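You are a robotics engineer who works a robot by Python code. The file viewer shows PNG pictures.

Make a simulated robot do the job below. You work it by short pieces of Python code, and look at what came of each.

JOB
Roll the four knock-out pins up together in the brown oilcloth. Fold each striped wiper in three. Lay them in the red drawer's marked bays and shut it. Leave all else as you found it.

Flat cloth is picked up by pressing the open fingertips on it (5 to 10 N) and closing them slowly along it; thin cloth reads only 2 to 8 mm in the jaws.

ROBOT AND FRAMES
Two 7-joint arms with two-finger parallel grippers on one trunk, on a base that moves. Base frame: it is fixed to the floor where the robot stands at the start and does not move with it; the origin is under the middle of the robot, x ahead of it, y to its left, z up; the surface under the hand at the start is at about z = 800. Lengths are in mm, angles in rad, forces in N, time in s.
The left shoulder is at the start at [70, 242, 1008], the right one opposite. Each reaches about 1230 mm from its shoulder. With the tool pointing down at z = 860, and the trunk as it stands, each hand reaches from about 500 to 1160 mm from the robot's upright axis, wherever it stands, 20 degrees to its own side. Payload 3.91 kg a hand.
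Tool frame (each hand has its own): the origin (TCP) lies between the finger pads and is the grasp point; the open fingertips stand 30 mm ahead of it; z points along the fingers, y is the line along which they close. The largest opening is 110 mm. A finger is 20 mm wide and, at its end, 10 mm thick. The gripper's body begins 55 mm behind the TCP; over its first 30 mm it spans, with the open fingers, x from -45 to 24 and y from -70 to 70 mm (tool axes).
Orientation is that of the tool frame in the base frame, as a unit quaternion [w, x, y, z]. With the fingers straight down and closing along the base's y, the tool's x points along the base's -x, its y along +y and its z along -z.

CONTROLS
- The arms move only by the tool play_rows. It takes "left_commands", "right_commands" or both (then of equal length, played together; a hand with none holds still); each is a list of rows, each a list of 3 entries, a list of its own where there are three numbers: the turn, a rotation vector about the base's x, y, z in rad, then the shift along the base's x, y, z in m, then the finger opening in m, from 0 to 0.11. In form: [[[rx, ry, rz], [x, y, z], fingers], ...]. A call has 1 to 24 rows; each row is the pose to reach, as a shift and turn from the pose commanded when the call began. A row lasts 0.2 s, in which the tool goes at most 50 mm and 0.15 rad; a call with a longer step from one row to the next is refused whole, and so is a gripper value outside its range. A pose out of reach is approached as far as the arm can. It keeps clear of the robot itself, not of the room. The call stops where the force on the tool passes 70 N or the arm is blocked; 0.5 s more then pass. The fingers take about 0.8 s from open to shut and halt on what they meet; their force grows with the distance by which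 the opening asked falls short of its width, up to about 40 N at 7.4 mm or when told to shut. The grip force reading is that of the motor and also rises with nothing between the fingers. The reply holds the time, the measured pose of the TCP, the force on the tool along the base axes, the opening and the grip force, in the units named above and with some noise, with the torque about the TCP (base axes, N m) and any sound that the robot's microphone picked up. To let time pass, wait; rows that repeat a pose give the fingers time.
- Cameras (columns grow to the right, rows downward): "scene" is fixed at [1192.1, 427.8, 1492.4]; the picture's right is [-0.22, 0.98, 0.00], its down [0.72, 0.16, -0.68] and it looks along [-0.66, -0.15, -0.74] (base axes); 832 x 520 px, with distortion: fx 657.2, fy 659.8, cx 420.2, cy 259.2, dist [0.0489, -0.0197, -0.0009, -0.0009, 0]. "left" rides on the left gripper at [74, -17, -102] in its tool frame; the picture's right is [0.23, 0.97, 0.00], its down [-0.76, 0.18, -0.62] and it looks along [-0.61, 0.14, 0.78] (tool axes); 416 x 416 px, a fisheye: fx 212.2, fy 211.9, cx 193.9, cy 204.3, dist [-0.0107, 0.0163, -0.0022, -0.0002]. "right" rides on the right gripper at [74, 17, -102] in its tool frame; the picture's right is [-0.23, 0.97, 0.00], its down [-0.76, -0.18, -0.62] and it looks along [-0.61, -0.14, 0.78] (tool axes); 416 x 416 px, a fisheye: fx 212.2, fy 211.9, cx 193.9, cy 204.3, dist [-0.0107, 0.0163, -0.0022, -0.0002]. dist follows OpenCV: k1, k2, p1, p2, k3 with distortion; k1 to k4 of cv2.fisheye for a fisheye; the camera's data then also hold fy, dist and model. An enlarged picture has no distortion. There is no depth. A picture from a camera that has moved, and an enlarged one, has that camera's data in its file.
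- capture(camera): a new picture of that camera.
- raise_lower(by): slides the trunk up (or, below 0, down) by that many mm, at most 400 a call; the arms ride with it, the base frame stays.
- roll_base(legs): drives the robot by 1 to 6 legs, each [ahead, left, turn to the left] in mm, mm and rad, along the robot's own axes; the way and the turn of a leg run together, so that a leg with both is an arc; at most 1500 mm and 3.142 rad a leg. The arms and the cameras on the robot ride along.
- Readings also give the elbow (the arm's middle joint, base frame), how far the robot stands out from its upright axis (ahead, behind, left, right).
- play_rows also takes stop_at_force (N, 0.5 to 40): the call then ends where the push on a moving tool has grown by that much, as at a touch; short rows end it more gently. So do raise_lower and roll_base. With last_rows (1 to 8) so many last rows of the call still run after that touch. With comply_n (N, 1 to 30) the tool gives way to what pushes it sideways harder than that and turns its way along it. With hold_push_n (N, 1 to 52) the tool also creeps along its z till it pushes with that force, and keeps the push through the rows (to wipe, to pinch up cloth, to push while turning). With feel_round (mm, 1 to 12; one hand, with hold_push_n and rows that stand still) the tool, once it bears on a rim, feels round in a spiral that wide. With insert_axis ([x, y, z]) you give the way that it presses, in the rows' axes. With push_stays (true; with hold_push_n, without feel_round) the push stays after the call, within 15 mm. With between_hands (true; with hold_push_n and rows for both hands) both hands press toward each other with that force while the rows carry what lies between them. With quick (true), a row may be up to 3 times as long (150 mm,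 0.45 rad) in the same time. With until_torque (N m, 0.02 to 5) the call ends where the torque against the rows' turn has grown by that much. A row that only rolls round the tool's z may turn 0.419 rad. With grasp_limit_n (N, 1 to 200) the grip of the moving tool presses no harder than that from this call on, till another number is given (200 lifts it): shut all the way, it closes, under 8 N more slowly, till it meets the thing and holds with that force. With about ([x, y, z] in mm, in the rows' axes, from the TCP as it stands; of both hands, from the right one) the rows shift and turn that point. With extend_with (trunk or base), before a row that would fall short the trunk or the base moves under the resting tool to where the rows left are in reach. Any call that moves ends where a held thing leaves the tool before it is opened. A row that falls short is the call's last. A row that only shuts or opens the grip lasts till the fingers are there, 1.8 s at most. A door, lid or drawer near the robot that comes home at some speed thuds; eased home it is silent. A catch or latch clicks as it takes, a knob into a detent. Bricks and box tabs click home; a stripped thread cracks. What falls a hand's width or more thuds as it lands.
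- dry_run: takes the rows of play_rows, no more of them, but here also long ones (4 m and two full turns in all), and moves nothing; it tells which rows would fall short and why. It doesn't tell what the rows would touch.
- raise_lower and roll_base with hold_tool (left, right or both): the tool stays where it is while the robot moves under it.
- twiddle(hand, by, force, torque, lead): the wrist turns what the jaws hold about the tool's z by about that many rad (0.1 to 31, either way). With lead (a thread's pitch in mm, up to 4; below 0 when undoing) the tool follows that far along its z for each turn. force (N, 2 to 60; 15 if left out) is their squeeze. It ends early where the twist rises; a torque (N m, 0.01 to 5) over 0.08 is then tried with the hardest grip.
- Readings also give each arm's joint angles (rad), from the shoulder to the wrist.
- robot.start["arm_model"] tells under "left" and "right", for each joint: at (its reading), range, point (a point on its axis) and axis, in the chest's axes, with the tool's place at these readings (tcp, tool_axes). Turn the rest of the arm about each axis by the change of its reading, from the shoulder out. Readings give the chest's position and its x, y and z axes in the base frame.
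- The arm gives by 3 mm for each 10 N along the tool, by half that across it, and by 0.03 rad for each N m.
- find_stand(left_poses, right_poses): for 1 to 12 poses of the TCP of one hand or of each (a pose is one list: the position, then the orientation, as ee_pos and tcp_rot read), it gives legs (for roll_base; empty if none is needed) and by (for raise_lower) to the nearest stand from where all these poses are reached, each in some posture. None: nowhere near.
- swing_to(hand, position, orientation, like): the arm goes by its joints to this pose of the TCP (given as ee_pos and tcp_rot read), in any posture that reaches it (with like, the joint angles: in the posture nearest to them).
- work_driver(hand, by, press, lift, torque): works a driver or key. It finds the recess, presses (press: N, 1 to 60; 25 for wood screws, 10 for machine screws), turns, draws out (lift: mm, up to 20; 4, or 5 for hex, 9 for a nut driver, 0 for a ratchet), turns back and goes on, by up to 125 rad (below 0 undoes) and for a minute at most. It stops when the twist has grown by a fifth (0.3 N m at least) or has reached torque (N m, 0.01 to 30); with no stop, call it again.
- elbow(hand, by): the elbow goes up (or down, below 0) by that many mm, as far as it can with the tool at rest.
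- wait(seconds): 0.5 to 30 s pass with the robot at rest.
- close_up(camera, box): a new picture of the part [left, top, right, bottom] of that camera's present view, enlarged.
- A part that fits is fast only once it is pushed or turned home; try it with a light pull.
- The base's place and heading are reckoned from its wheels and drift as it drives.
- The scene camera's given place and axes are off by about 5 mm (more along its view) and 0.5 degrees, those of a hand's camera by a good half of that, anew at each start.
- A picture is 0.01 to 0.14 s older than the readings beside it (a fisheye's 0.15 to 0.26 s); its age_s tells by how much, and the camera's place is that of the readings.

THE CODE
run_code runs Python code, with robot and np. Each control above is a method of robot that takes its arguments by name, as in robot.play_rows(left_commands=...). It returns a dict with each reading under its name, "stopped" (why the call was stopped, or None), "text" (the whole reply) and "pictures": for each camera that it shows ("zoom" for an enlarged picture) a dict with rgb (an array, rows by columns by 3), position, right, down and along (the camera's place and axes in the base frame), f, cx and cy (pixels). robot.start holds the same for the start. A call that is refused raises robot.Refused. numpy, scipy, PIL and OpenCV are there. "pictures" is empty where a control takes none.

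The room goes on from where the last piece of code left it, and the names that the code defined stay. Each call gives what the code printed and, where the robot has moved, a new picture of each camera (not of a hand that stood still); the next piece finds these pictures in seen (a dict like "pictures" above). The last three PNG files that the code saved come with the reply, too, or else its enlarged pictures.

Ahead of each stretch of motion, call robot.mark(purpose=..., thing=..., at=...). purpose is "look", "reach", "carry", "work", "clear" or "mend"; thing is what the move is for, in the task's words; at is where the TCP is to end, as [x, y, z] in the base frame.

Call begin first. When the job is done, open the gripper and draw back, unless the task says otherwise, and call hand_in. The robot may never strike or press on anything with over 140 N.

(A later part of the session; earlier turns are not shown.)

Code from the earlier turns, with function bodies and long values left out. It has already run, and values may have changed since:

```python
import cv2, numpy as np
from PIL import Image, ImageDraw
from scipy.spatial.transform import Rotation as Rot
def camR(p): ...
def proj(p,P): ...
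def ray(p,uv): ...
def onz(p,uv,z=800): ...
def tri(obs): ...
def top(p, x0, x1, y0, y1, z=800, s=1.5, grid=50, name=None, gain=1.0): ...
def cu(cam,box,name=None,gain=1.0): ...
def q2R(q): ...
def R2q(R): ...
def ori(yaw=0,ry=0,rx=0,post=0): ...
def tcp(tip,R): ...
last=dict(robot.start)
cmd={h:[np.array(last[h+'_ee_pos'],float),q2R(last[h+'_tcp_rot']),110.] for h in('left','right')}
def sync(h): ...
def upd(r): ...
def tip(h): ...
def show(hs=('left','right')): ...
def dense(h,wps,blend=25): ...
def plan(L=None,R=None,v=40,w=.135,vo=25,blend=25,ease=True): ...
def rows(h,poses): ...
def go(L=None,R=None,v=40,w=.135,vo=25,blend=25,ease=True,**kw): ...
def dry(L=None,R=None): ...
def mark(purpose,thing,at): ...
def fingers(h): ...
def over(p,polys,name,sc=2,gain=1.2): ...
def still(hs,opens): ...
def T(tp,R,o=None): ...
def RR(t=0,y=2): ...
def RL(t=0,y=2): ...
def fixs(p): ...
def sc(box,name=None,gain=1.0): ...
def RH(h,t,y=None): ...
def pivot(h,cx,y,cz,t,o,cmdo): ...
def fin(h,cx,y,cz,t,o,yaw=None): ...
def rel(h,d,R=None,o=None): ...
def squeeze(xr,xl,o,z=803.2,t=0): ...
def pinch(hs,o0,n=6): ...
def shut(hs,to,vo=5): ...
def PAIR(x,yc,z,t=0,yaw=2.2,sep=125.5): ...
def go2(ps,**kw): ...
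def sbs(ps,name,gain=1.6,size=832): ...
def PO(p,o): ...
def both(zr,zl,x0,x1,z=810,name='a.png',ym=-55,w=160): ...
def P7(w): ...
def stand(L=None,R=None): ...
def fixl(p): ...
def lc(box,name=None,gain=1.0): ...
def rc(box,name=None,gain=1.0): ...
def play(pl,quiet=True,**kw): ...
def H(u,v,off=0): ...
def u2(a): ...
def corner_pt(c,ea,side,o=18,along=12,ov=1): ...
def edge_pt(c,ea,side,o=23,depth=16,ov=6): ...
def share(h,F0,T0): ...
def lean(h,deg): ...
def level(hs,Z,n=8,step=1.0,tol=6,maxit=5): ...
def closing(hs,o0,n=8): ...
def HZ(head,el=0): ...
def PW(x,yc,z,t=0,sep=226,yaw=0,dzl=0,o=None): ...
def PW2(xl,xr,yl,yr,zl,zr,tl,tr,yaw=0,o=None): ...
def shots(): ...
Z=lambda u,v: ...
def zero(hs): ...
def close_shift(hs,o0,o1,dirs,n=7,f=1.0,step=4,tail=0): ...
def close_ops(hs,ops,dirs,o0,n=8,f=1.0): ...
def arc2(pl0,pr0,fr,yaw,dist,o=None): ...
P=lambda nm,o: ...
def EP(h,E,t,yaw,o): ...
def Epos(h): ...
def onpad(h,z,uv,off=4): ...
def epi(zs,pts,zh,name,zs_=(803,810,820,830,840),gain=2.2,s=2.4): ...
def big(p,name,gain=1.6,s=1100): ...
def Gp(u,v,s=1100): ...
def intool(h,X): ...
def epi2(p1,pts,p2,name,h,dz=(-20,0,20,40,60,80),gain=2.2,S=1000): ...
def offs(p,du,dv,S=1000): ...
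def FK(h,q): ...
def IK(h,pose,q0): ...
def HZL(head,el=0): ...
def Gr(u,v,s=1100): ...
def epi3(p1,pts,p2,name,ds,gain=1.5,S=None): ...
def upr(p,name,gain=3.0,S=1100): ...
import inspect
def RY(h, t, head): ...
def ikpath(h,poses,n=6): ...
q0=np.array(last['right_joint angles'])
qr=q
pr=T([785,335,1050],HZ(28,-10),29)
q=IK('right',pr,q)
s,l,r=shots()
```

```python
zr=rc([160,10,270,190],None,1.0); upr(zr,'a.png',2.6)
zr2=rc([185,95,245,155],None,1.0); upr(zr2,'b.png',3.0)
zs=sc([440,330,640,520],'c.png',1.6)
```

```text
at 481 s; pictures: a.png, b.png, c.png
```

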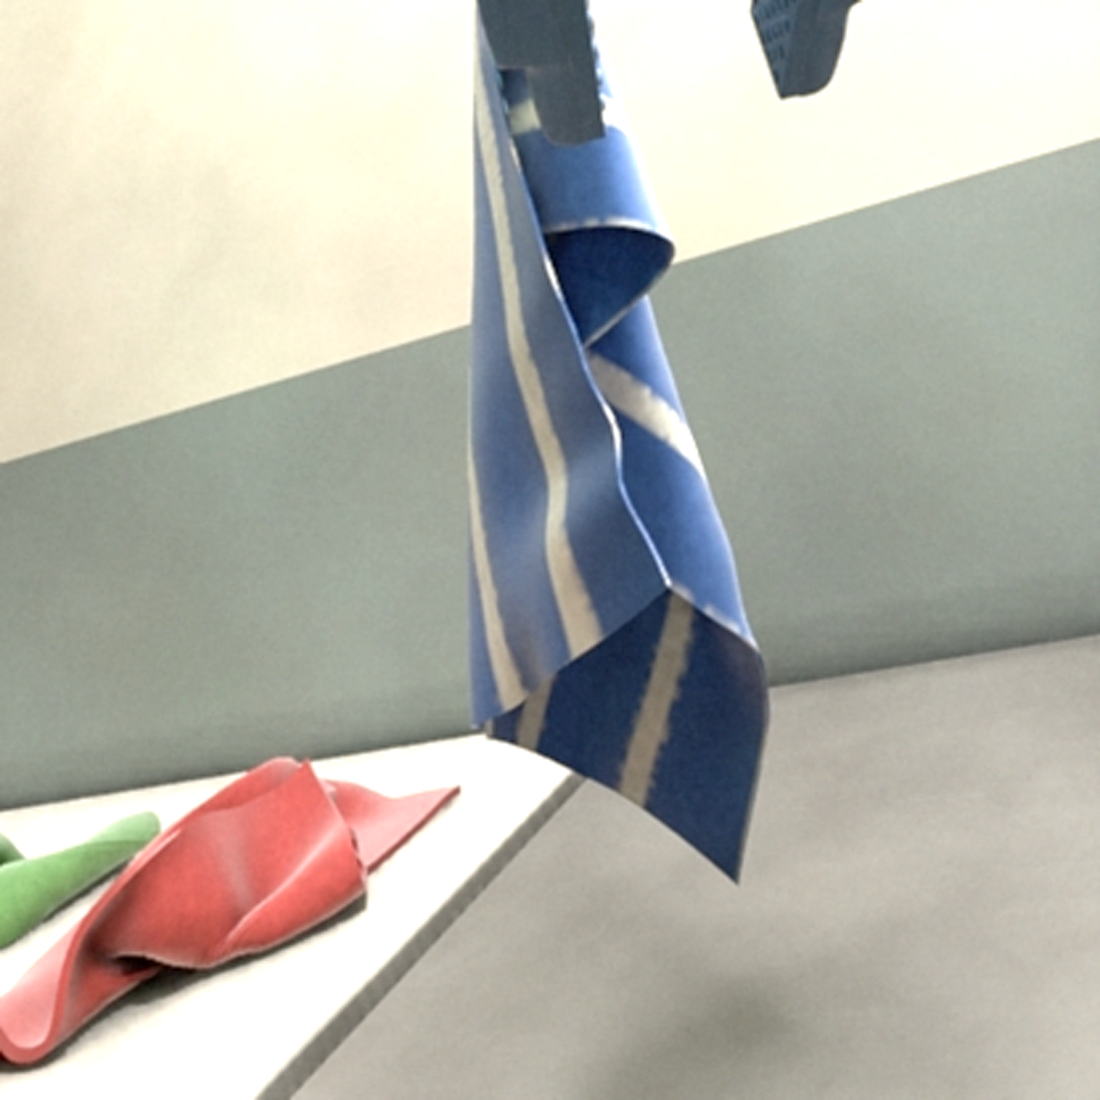

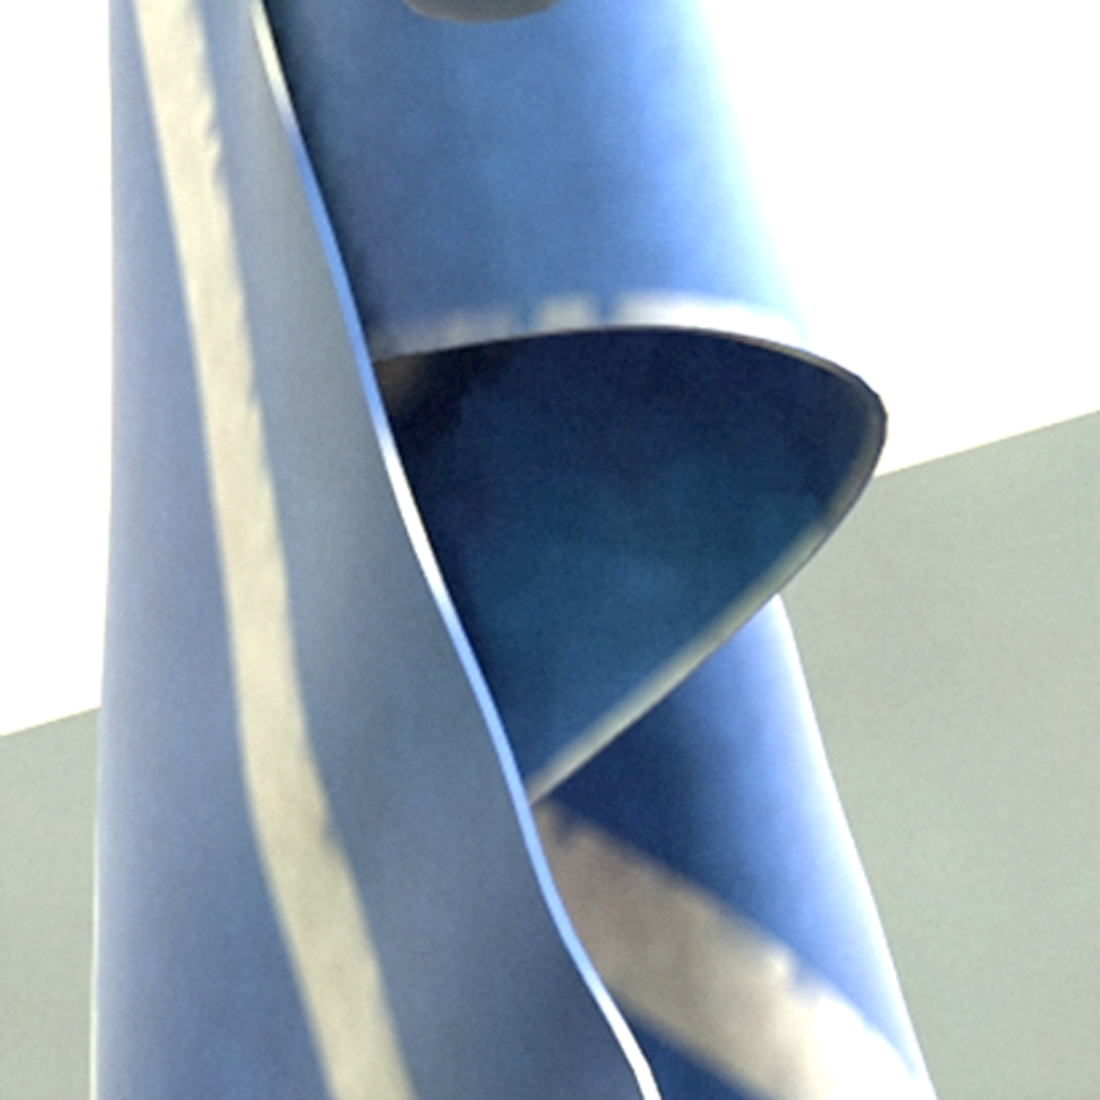

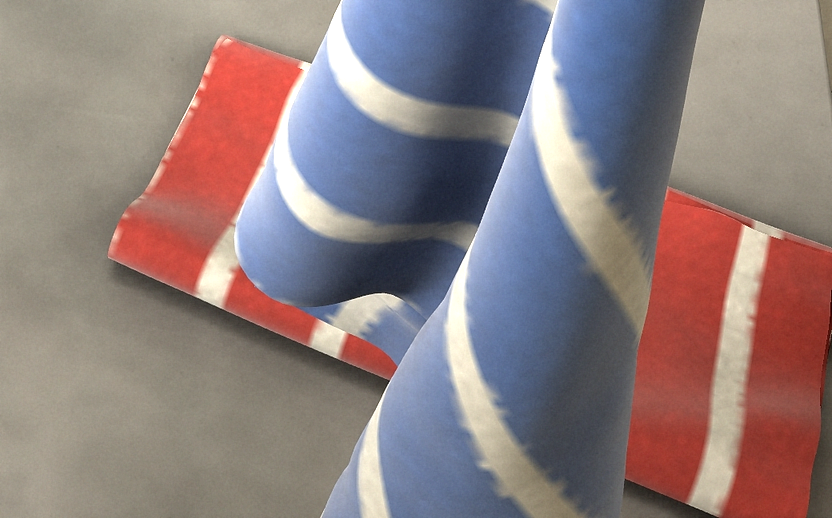

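```python
o=np.array(zr['position']); A=tip('left')
for nm,uv in (('B',(670,585)),('edge40',(621,485)),('edge80',(612,410)),('stripe end',(587,650)),('stripe2 end',(510,705)),('D',(738,882))):
    d=ray(zr,Gr(*uv))[0]
    print(nm,[ (np.round(o+d*t).tolist(),round(np.linalg.norm(o+d*t-A))) for t in (220,250,280,310,340)])
zB0=zr
epi3(zr,[Gr(670,585),Gr(738,882)],s,'a.png',np.arange(200,400,20),gain=1.3)
```

```text
B [([843.0, 386.0, 967.0], 388), ([869.0, 400.0, 963.0], 383), ([895.0, 415.0, 958.0], 380), ([921.0, 429.0, 953.0], 380), ([947.0, 443.0, 949.0], 382)]
edge40 [([841.0, 393.0, 987.0], 368), ([867.0, 408.0, 985.0], 360), ([893.0, 423.0, 983.0], 355), ([919.0, 438.0, 981.0], 352), ([945.0, 453.0, 979.0], 352)]
edge80 [([842.0, 393.0, 1002.0], 354), ([868.0, 408.0, 1002.0], 344), ([894.0, 423.0, 1002.0], 337), ([920.0, 438.0, 1002.0], 331), ([946.0, 453.0, 1002.0], 329)]
stripe end [([832.0, 402.0, 961.0], 393), ([857.0, 418.0, 956.0], 389), ([882.0, 434.0, 950.0], 388), ([906.0, 450.0, 945.0], 388), ([931.0, 467.0, 939.0], 391)]
stripe2 end [([822.0, 414.0, 957.0], 398), ([846.0, 432.0, 951.0], 395), ([869.0, 450.0, 945.0], 394), ([892.0, 468.0, 939.0], 395), ([916.0, 486.0, 933.0], 399)]
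D [([834.0, 379.0, 926.0], 430), ([859.0, 392.0, 915.0], 432), ([884.0, 405.0, 905.0], 435), ([909.0, 418.0, 895.0], 440), ([934.0, 431.0, 884.0], 448)]
0 [825. 377. 971.] [982. 462. 943.]
1 [818. 370. 933.] [967. 449. 871.]
at 481 s; pictures: a.png
```

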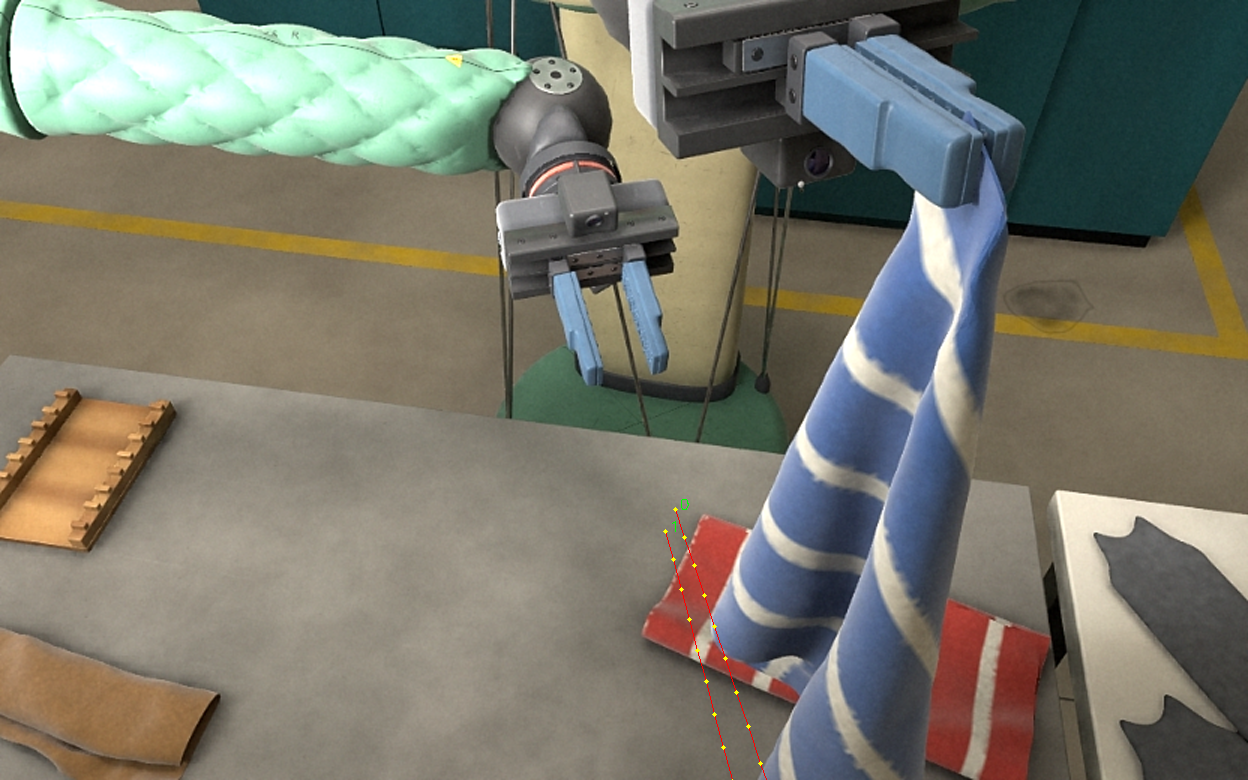

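```python
pl=T([950,470,1385],RY('left',100,32)); pr=T([868,335,1062],HZ(66,-28),30)
ikpath('right',[pr]); print(last['right_elbow'])
A0=tip('left')
mark('reach','blue striped wiper: bottom corner of the plain edge',pr[0])
go(L=[pl],R=[pr],v=30,w=.13)
robot.wait(seconds=1.0); show(); print(last['right_elbow'])
s,l,r=shots(); upr(r,'a.png',1.8)
Image.fromarray(cv2.resize(s['rgb'],None,fx=1.8,fy=1.8,interpolation=cv2.INTER_CUBIC)).save('b.png')
```

```text
[ 1.78  0.51 -2.1   1.98  0.18 -0.24  1.51] elbow [ 684. -279. 1387.] err 0.0
[682.0, -252.0, 1179.0]
left tcp [ 925.4  454.6 1380. ] tip [ 950.5  470.3 1385.1] F [1.0, 0.8, -0.8] open 1.9 gf 40.1 q [ 1.87  0.83 -1.82  2.14  0.   -1.86 -1.49] err [0.5 0.3 0.2]
right tcp [ 857.5  310.4 1075.9] tip [ 868.3  334.6 1061.8] F [2.6, -0.8, 0.4] open 30.0 gf 0.0 q [ 1.78  0.53 -2.09  2.    0.22 -0.25  1.46] err [ 0.3 -0.4 -0.2]
[676.0, -285.0, 1387.0]
at 484 s; pictures: scene, right, left, a.png, b.png
```

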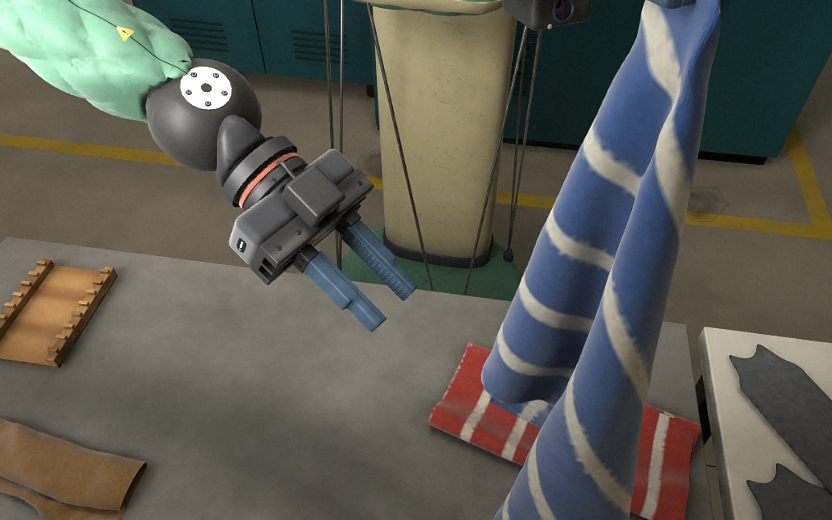

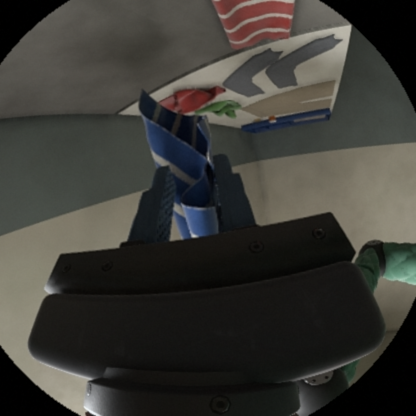

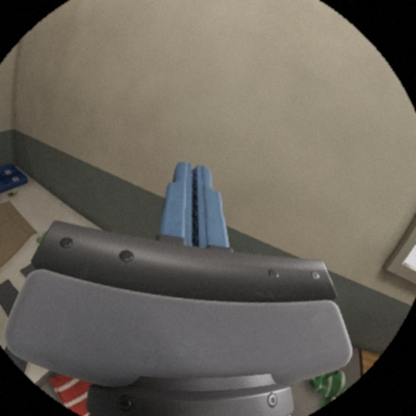

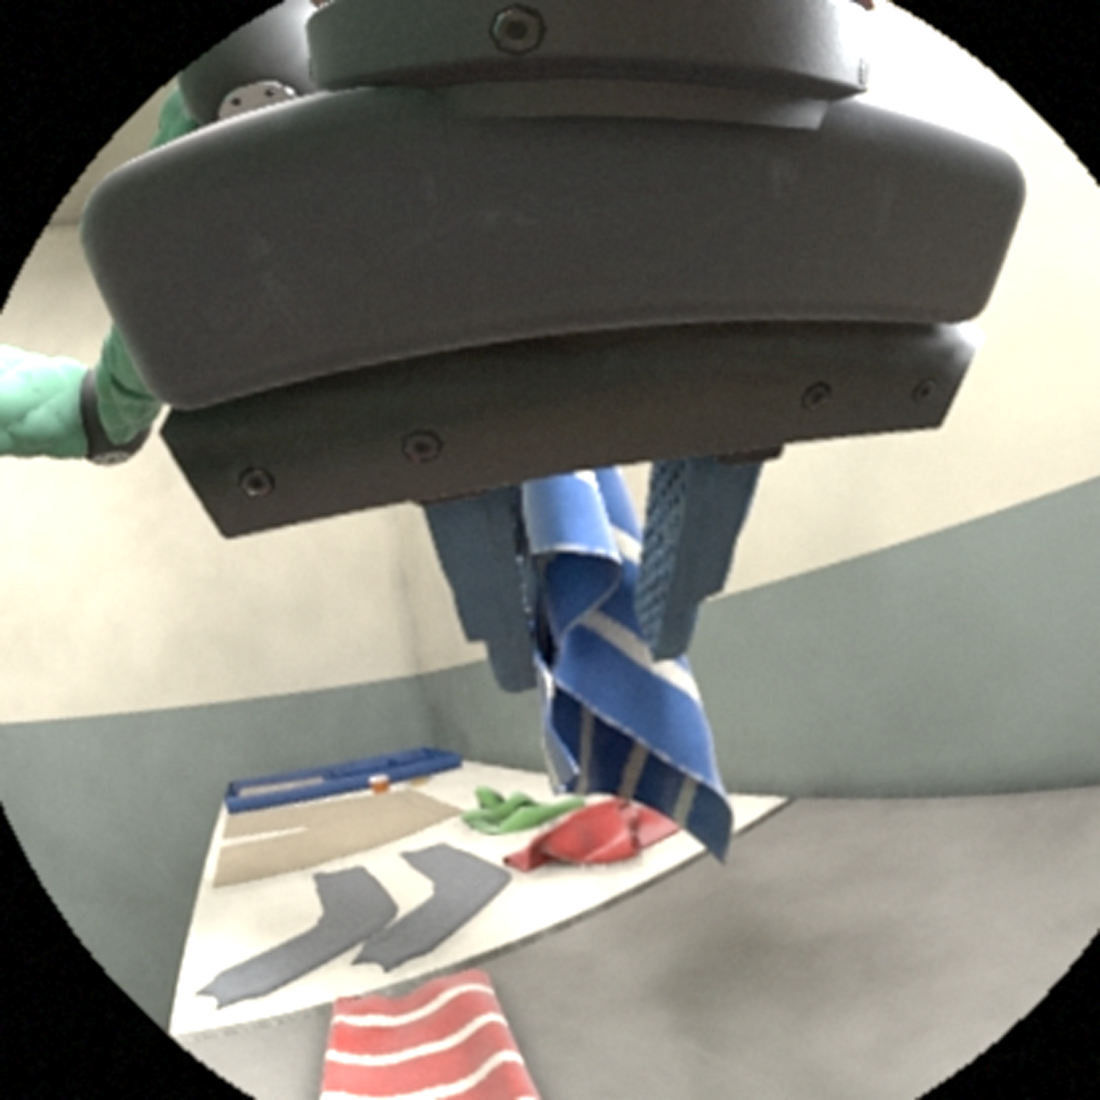

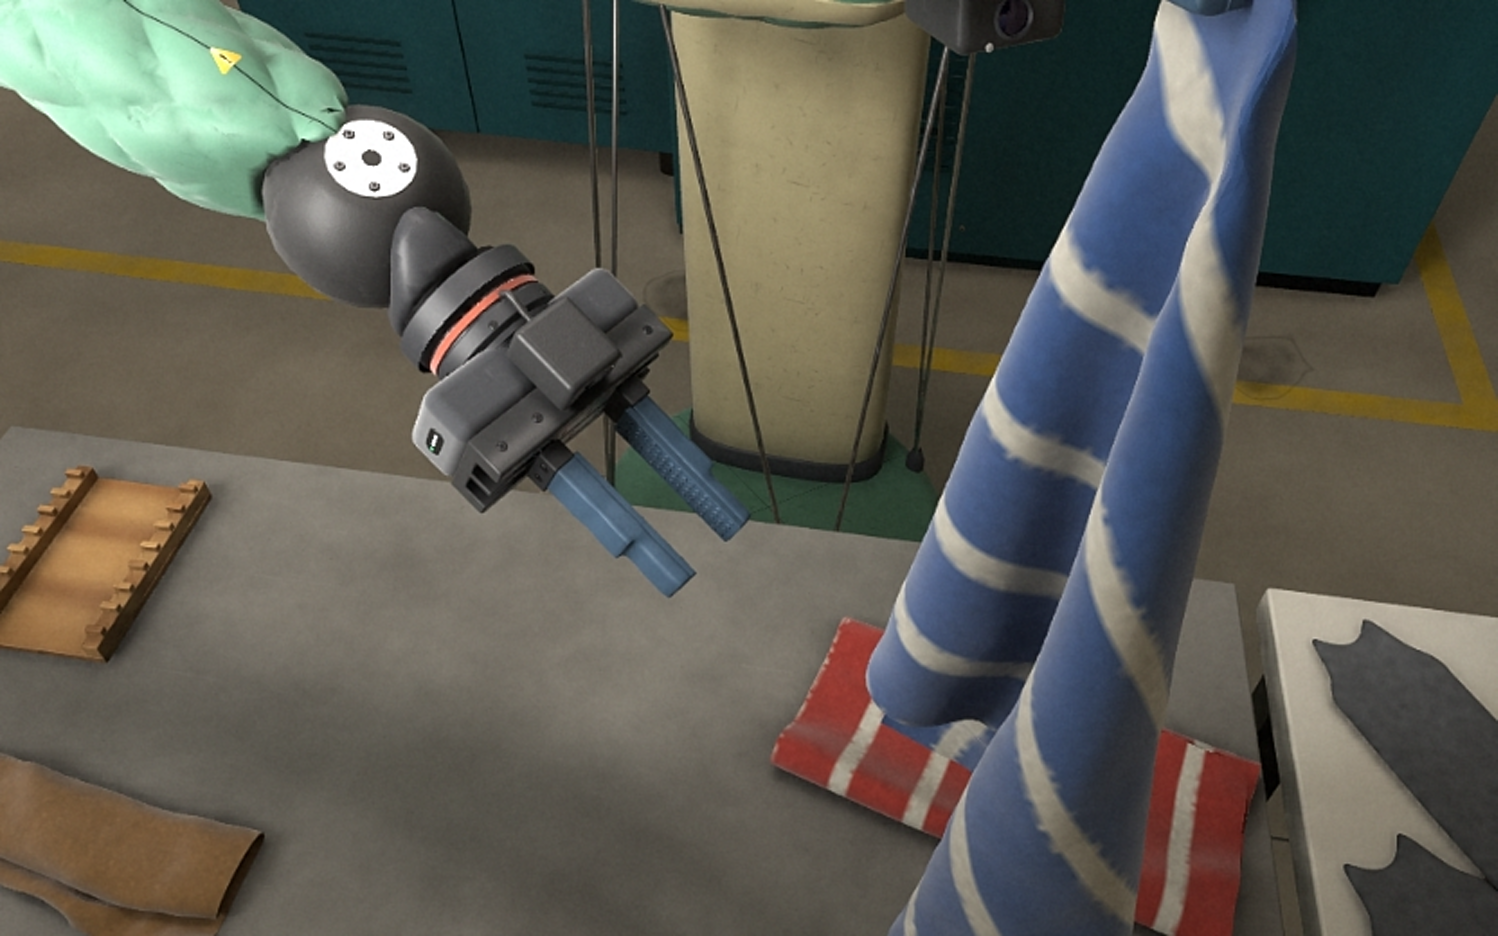

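```python
zr=rc([165,95,235,185],None,1.0); upr(zr,'a.png',2.6)
zs=sc([465,365,585,455],'b.png',1.6)
```

```text
at 484 s; pictures: a.png, b.png
```

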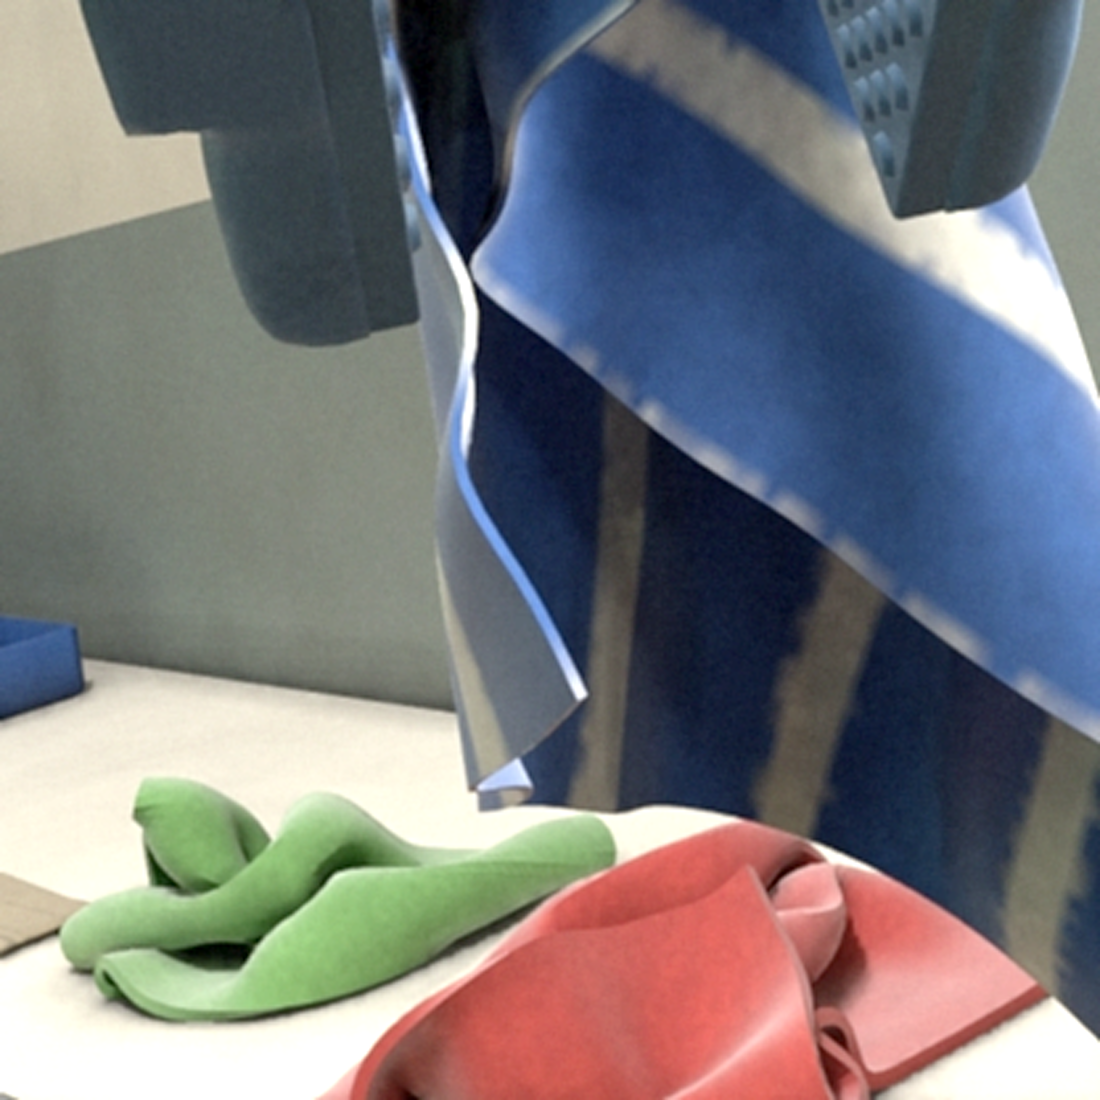

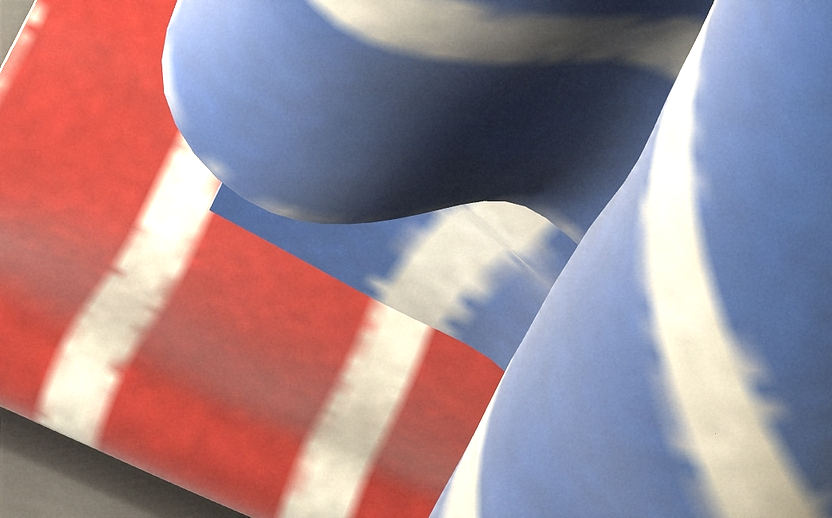

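```python
Bc=tri([(zs,(210,209)),(zr,Gr(585,696))]); P('B',Bc)
S1=tri([(zs,(405,317)),(zr,Gr(495,775))]); P('stripe',S1)
dz=tip('left')-A0
zb=dict(zB0); zb['position']=np.array(zB0['position'])+dz
P('B 2 right views',tri([(zb,Gr(670,585)),(zr,Gr(585,696))]))
P('stripe',tri([(zb,Gr(587,650)),(zr,Gr(495,775))]))
P('edge40',tri([(zb,Gr(621,485)),(zr,Gr(460,470))]))
P('edge80',tri([(zb,Gr(612,410)),(zr,Gr(470,300))]))
print(intool('right',Bc[0]),intool('right',S1[0]))
```

```text
B [ 905.2  424.8 1009.6] [1.3, 1.3]
stripe [908.2 455.  997.2] [2.1, 2.1]
B 2 right views [ 899.7  416.6 1012.3] [0.1, 0.1]
stripe [ 902.7  447.4 1000.6] [0.2, 0.2]
edge40 [ 893.8  423.1 1036.9] [1.1, 1.1]
edge80 [ 899.5  425.2 1054.4] [2.3, 2.3]
[  0.    3.1 110.6] [ -2.6  12.7 141.8]
at 484 s; pictures: none, as the robot has not moved
```

```python
Rg=HZ(68,-29); a_=Rg.apply([0,0,1]); G=np.array([900.5,440,1017.])
ps=[T(G-45*a_,Rg,30),T(G,Rg,30)]
ikpath('right',ps)
mark('reach','blue striped wiper: bottom corner of the plain edge',ps[-1][0])
go(R=ps,v=[25,14])
robot.wait(seconds=.5); show(['right'])
zr=rc([140,110,260,250],None,1.0); upr(zr,'a.png',2.8)
zs=sc([420,300,620,480],'b.png',1.6)
```

```text
[ 1.74  0.38 -2.08  1.85  0.25 -0.22  1.47] elbow [ 715. -211. 1372.] err 0.0
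[ 1.69  0.31 -2.07  1.77  0.24 -0.21  1.47] elbow [ 728. -173. 1350.] err 0.0
right tcp [ 890.8  415.6 1031. ] tip [ 900.7  439.9 1016.5] F [2.9, -1.1, 0.7] open 30.0 gf 0.0 q [ 1.69  0.32 -2.05  1.79  0.26 -0.23  1.44] err [ 0.1 -0.1 -0.5]
at 486 s; pictures: scene, right, a.png, b.png
```

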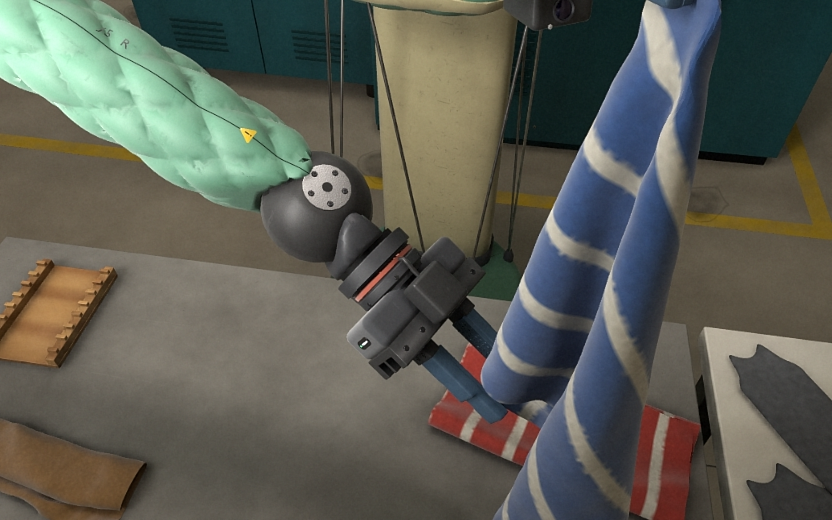

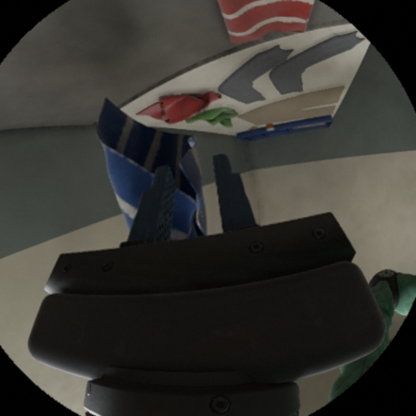

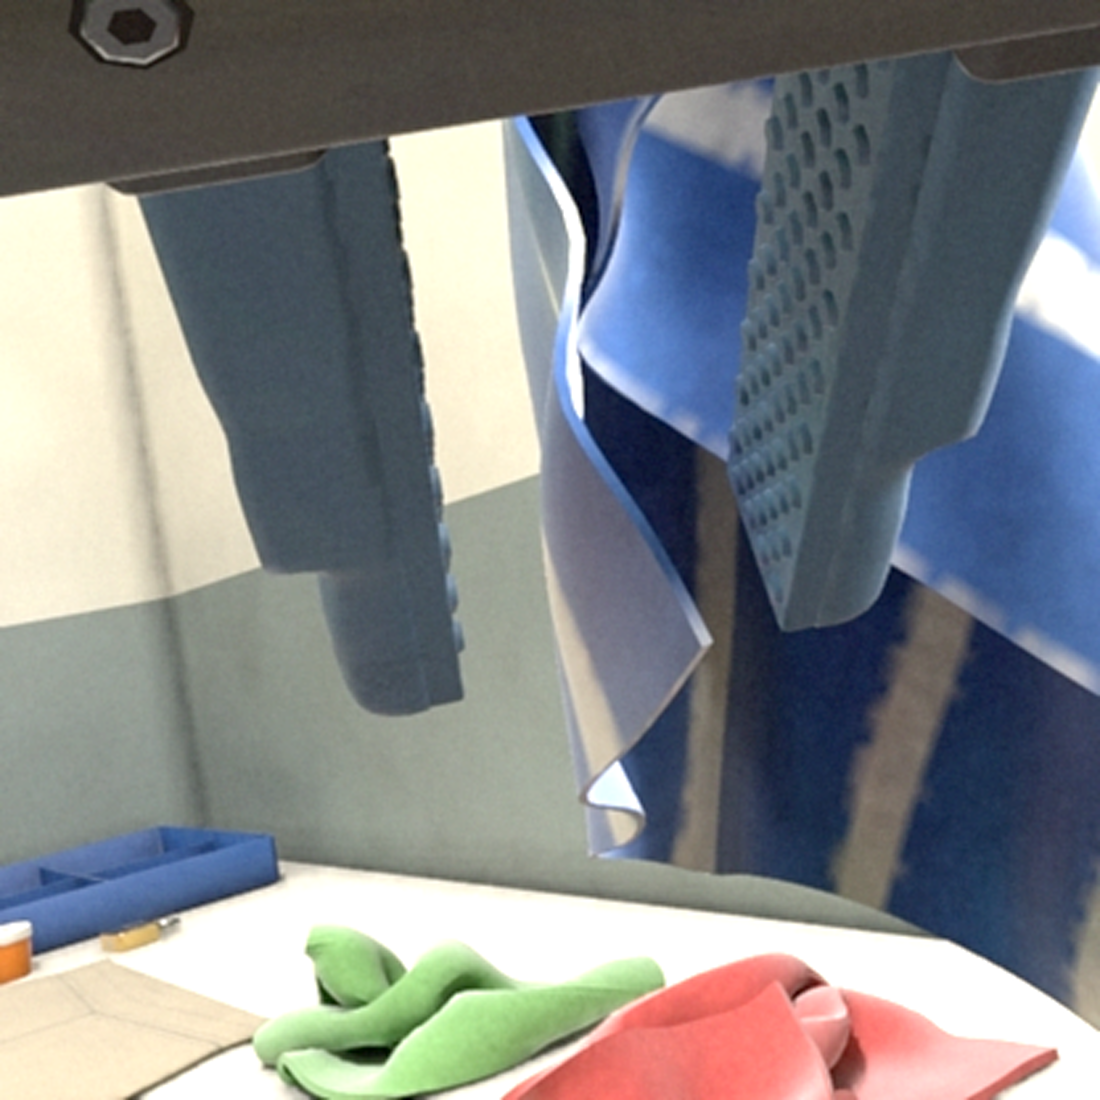

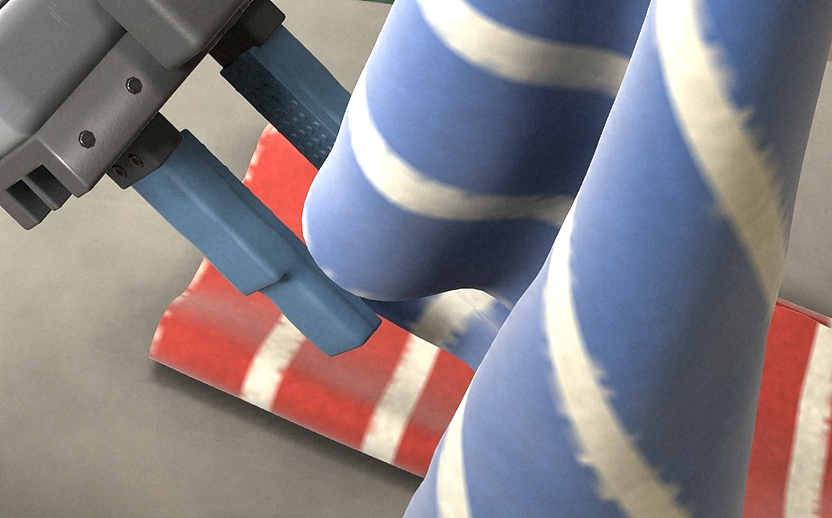

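```python
mark('reach','blue striped wiper: bottom corner of the plain edge',cmd['right'][0])
go(R=[(None,None,0)],vo=9,ease=False); go(R=[(None,None,0)],ease=False)
show(['right'])
WL=[T([950,440,1370],RY('left',55,35)),T([965,360,1320],RY('left',15,80)),T([985,250,1230],RY('left',15,140)),T([995,150,1135],RY('left',32,183.5))]
WR=[T([850,400,1040],HZ(52,-38)),T([765,320,1050],HZ(30,-55)),T([680,230,1090],HZ(12,-75)),T([650,129,1125],HZ(3.5,-88))]
for a,b in zip(WL,WR): print(np.round(np.linalg.norm((a[0]+30*a[1].apply([0,0,1]))-(b[0]+30*b[1].apply([0,0,1])))))
ikpath('left',WL); ikpath('right',WR); dry(L=WL,R=WR)
```

```text
right tcp [ 890.9  415.4 1031.5] tip [ 900.7  439.7 1016.8] F [2.6, -0.7, 0.7] open 1.9 gf 39.9 q [ 1.7   0.32 -2.06  1.79  0.27 -0.23  1.44] err [ 0.2 -0.3 -0. ]
347.0
338.0
336.0
346.0
[ 1.81  0.76 -1.49  1.97  0.85 -1.89 -1.54] elbow [ 608.  789. 1408.] err 0.0
[ 1.77  0.55 -1.43  1.54  1.55 -2.01 -0.79] elbow [ 672.  697. 1405.] err 0.0
[ 1.68  0.36 -1.48  1.32  1.72 -1.97  0.29] elbow [ 719.  599. 1367.] err 0.0
[ 1.55  0.16 -1.49  0.98  1.97 -1.97  0.98] elbow [ 742.  495. 1297.] err 0.0
[ 1.84  0.3  -2.13  1.98  0.49 -0.58  1.55] elbow [ 717. -170. 1425.] err 0.0
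[ 2.01  0.27 -2.16  2.18  0.93 -0.9   1.69] elbow [ 693. -157. 1509.] err 0.0
[ 2.13  0.37 -2.12  2.3   1.48 -1.01  1.67] elbow [ 651. -209. 1563.] err 0.0
[ 2.19  0.6  -2.13  2.35  1.8  -1.11  1.5 ] elbow [ 593. -322. 1558.] err 0.0
every row is in reach
at 488 s; pictures: scene, right
```

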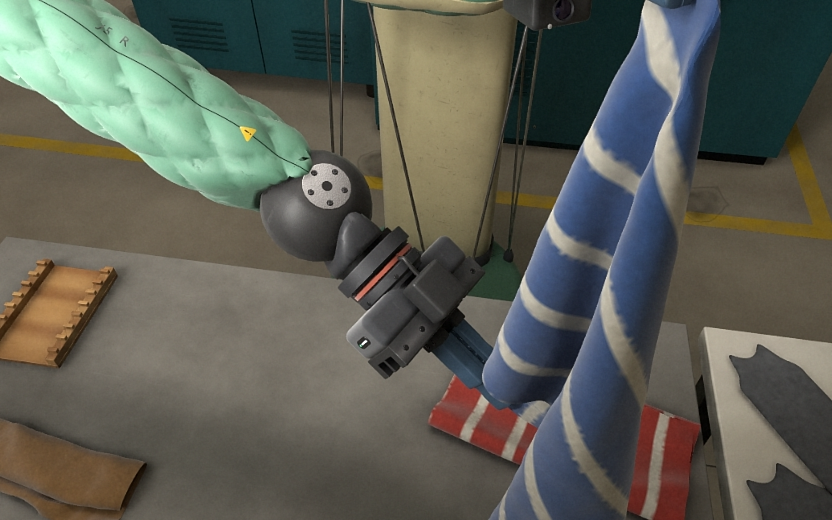

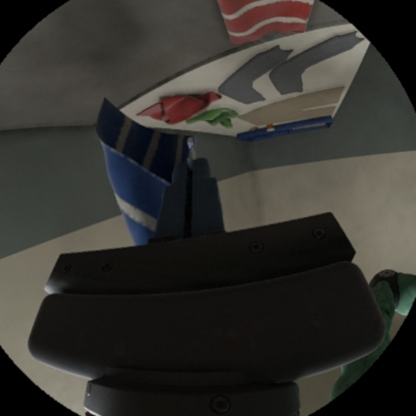

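```python
WL=[T([950,440,1375],RY('left',50,32)),T([965,360,1325],RY('left',5,80)),T([985,260,1235],RY('left',8,140)),T([998,160,1130],RY('left',27,183.5))]
WR=[T([845,400,1050],HZ(52,-38)),T([750,320,1070],HZ(30,-55)),T([670,230,1105],HZ(12,-75)),T([648,139,1125],HZ(3.5,-88))]
for a,b in zip(WL,WR): print(np.round(np.linalg.norm((a[0]+30*a[1].apply([0,0,1]))-(b[0]+30*b[1].apply([0,0,1])))))
mark('carry','blue striped wiper: spread it between the hands',WL[-1][0])
go(L=WL,R=WR,v=32,w=.14)
robot.wait(seconds=.8); show()
s,l,r=shots()
Image.fromarray(cv2.resize(s['rgb'],None,fx=1.8,fy=1.8,interpolation=cv2.INTER_CUBIC)).save('a.png'); sbs([l,r],'b.png')
```

```text
344.0
336.0
342.0
351.0
left tcp [1011.8  160.5 1156.8] tip [ 998.2  159.7 1130.1] F [0.5, 0.5, 0.2] open 1.9 gf 40.1 q [ 1.7   0.21 -1.74  1.09  2.12 -1.78  0.95] err [ 0.2 -0.3  0.1]
right tcp [ 647.7  138.2 1154.7] tip [ 648.7  138.3 1124.7] F [0.1, -0.3, -0.4] open 1.9 gf 40.5 q [ 2.26  0.55 -2.18  2.36  1.83 -1.04  1.51] err [ 0.7 -0.7 -0.3]
at 496 s; pictures: scene, right, left, a.png, b.png
```

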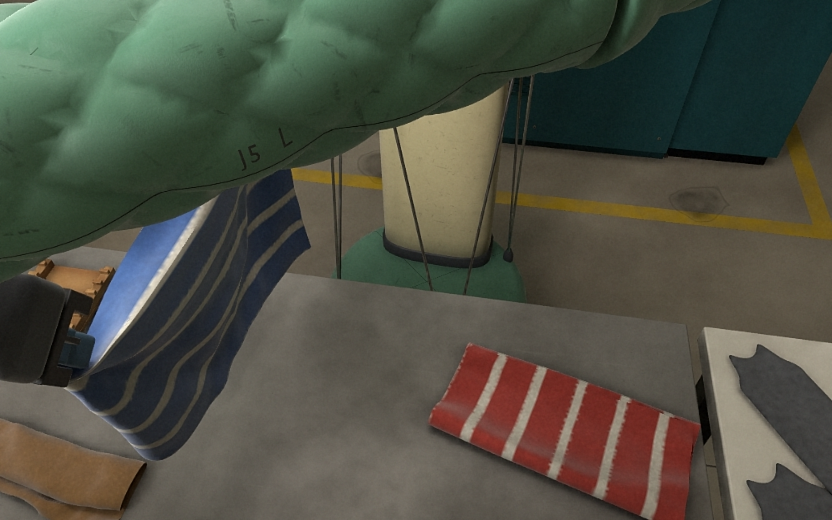

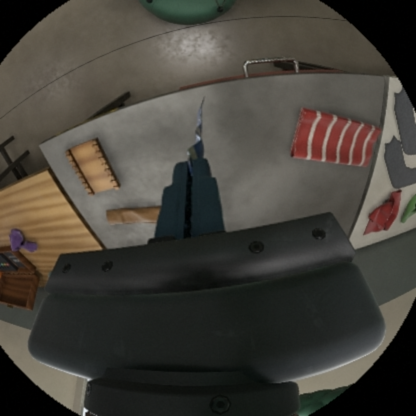

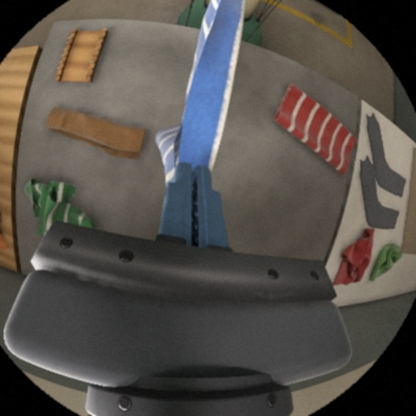

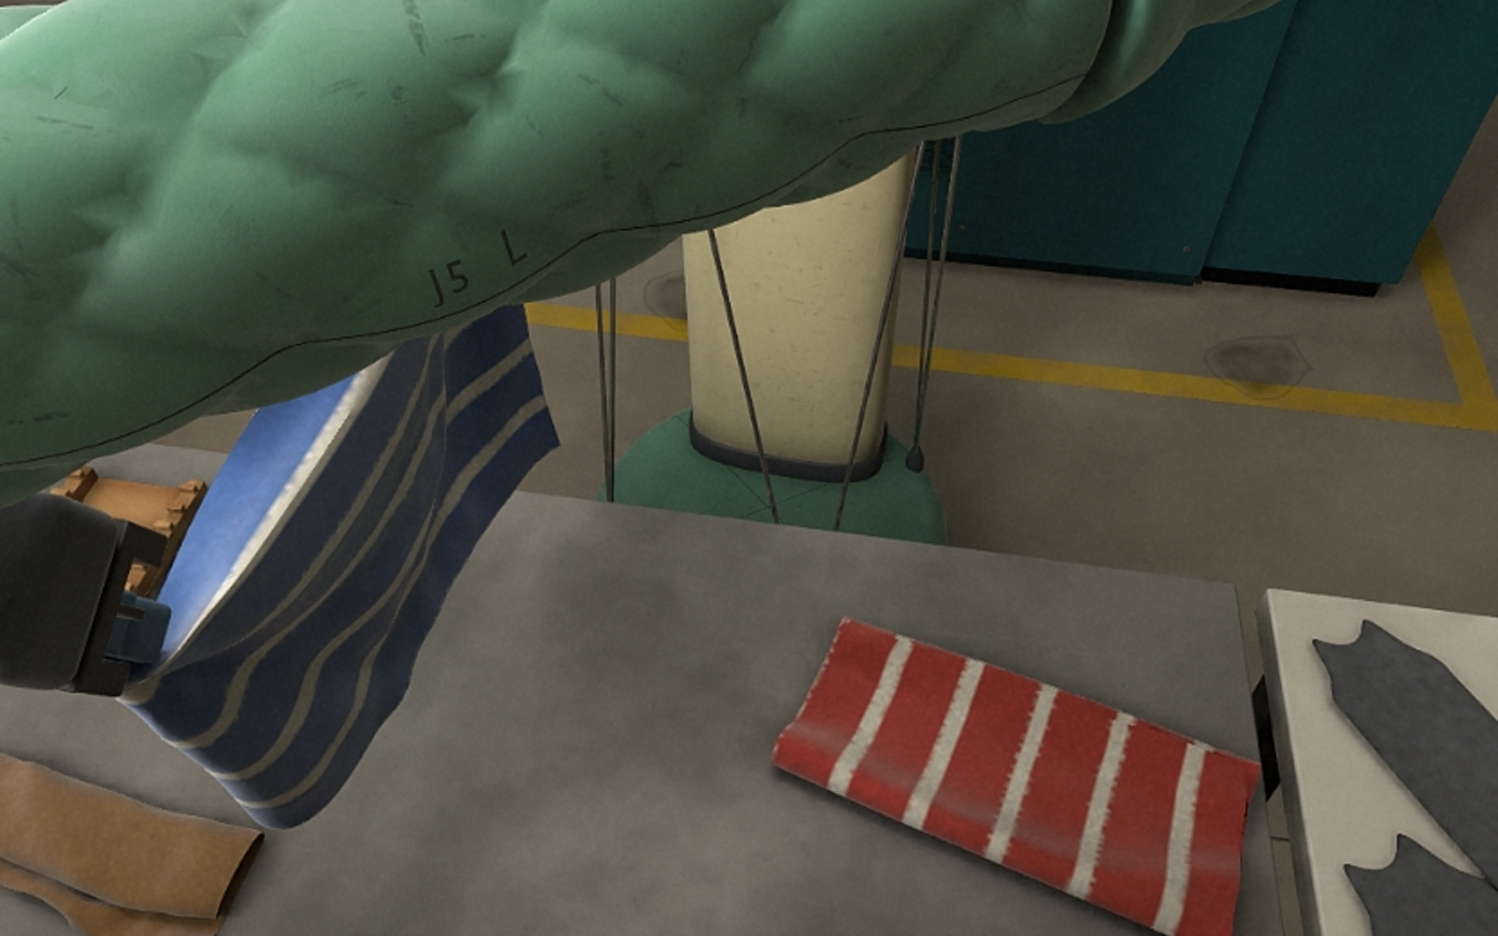

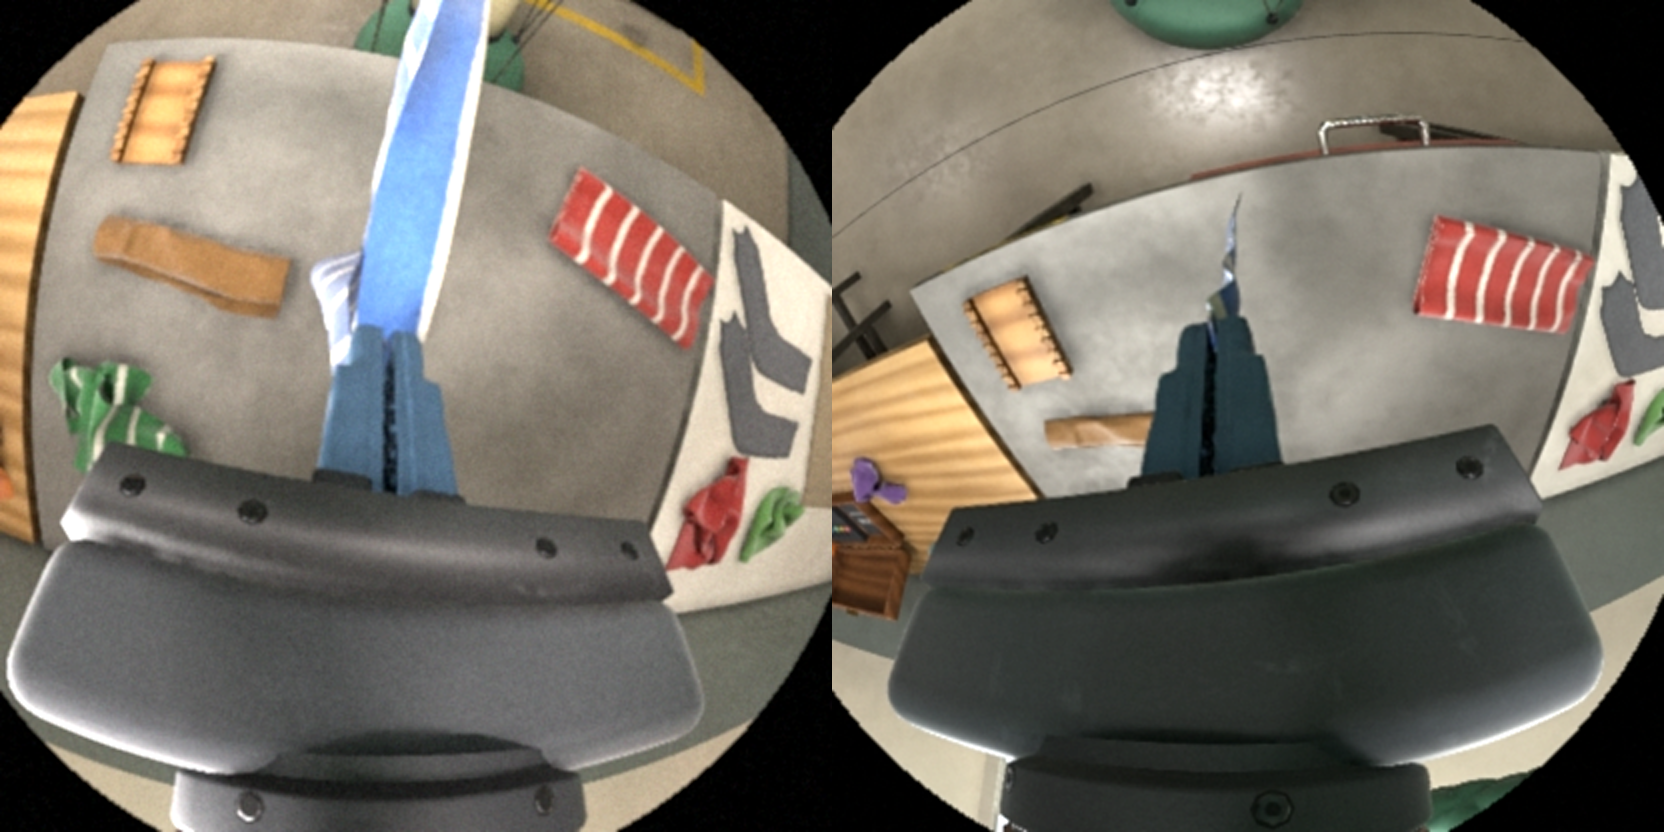

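```python
P('D',tri([(s,(310,247)),(r,H(1238,194,832))]))
for uv in [(1200,176),(1300,160),(1400,152),(1100,207)]: print(onz(r,H(uv[0],uv[1],832),800).round(1))
def LN(R,a,yaw=3.5): return Rot.from_rotvec(u2(yaw)*np.radians(-a))*R   # body toward +y
def lay(y,z,a,x0=633,d=366,dyl=0):
    pr_=np.array([x0-(y-80)*.061,y,z]); pl_=pr_+u2(3.5)*d+[0,dyl,0]
    return T(pl_,LN(RY('left',27,183.5),a*.85)),T(pr_,LN(HZ(3.5,-90),a))
ps=[lay(75,1085,0),lay(85,1045,8),lay(200,930,30),lay(290,840,40,dyl=5),lay(322,822,42,dyl=8)]
ikpath('left',[p[0] for p in ps]); ikpath('right',[p[1] for p in ps]); dry(L=[p[0] for p in ps],R=[p[1] for p in ps])
```

```text
D [649.6 159.  866. ] [2.3, 2.3]
[[637.5 122.1 800. ]]
[[634.5 227.4 800. ]]
[[630.8 339.3 800. ]]
[[647.8   9.6 800. ]]
[ 1.63  0.09 -1.76  0.96  2.1  -1.74  0.93] elbow [ 745.  454. 1333.] err 0.0
[ 1.58  0.15 -1.73  1.01  2.1  -1.64  0.87] elbow [ 744.  486. 1303.] err 0.0
[ 1.39  0.41 -1.65  1.15  2.12 -1.44  0.6 ] elbow [ 706.  621. 1213.] err 0.0
[ 1.26  0.51 -1.61  1.1   2.16 -1.4   0.34] elbow [ 667.  675. 1154.] err 0.0
[ 1.23  0.54 -1.59  1.07  2.18 -1.41  0.27] elbow [ 656.  690. 1144.] err 0.0
[ 2.23  0.66 -2.29  2.41  1.75 -1.03  1.45] elbow [ 573. -353. 1557.] err 0.0
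[ 2.18  0.51 -2.32  2.38  1.68 -1.07  1.57] elbow [ 617. -287. 1560.] err 0.0
[ 1.97 -0.   -2.32  2.12  1.74 -1.25  1.81] elbow [ 714.  -16. 1488.] err 0.0
[ 1.79 -0.26 -2.37  1.83  1.82 -1.37  1.81] elbow [ 714.  122. 1388.] err 0.0
[ 1.74 -0.33 -2.37  1.74  1.85 -1.42  1.8 ] elbow [ 705.  154. 1363.] err 0.0
every row is in reach
at 497 s; pictures: scene
```

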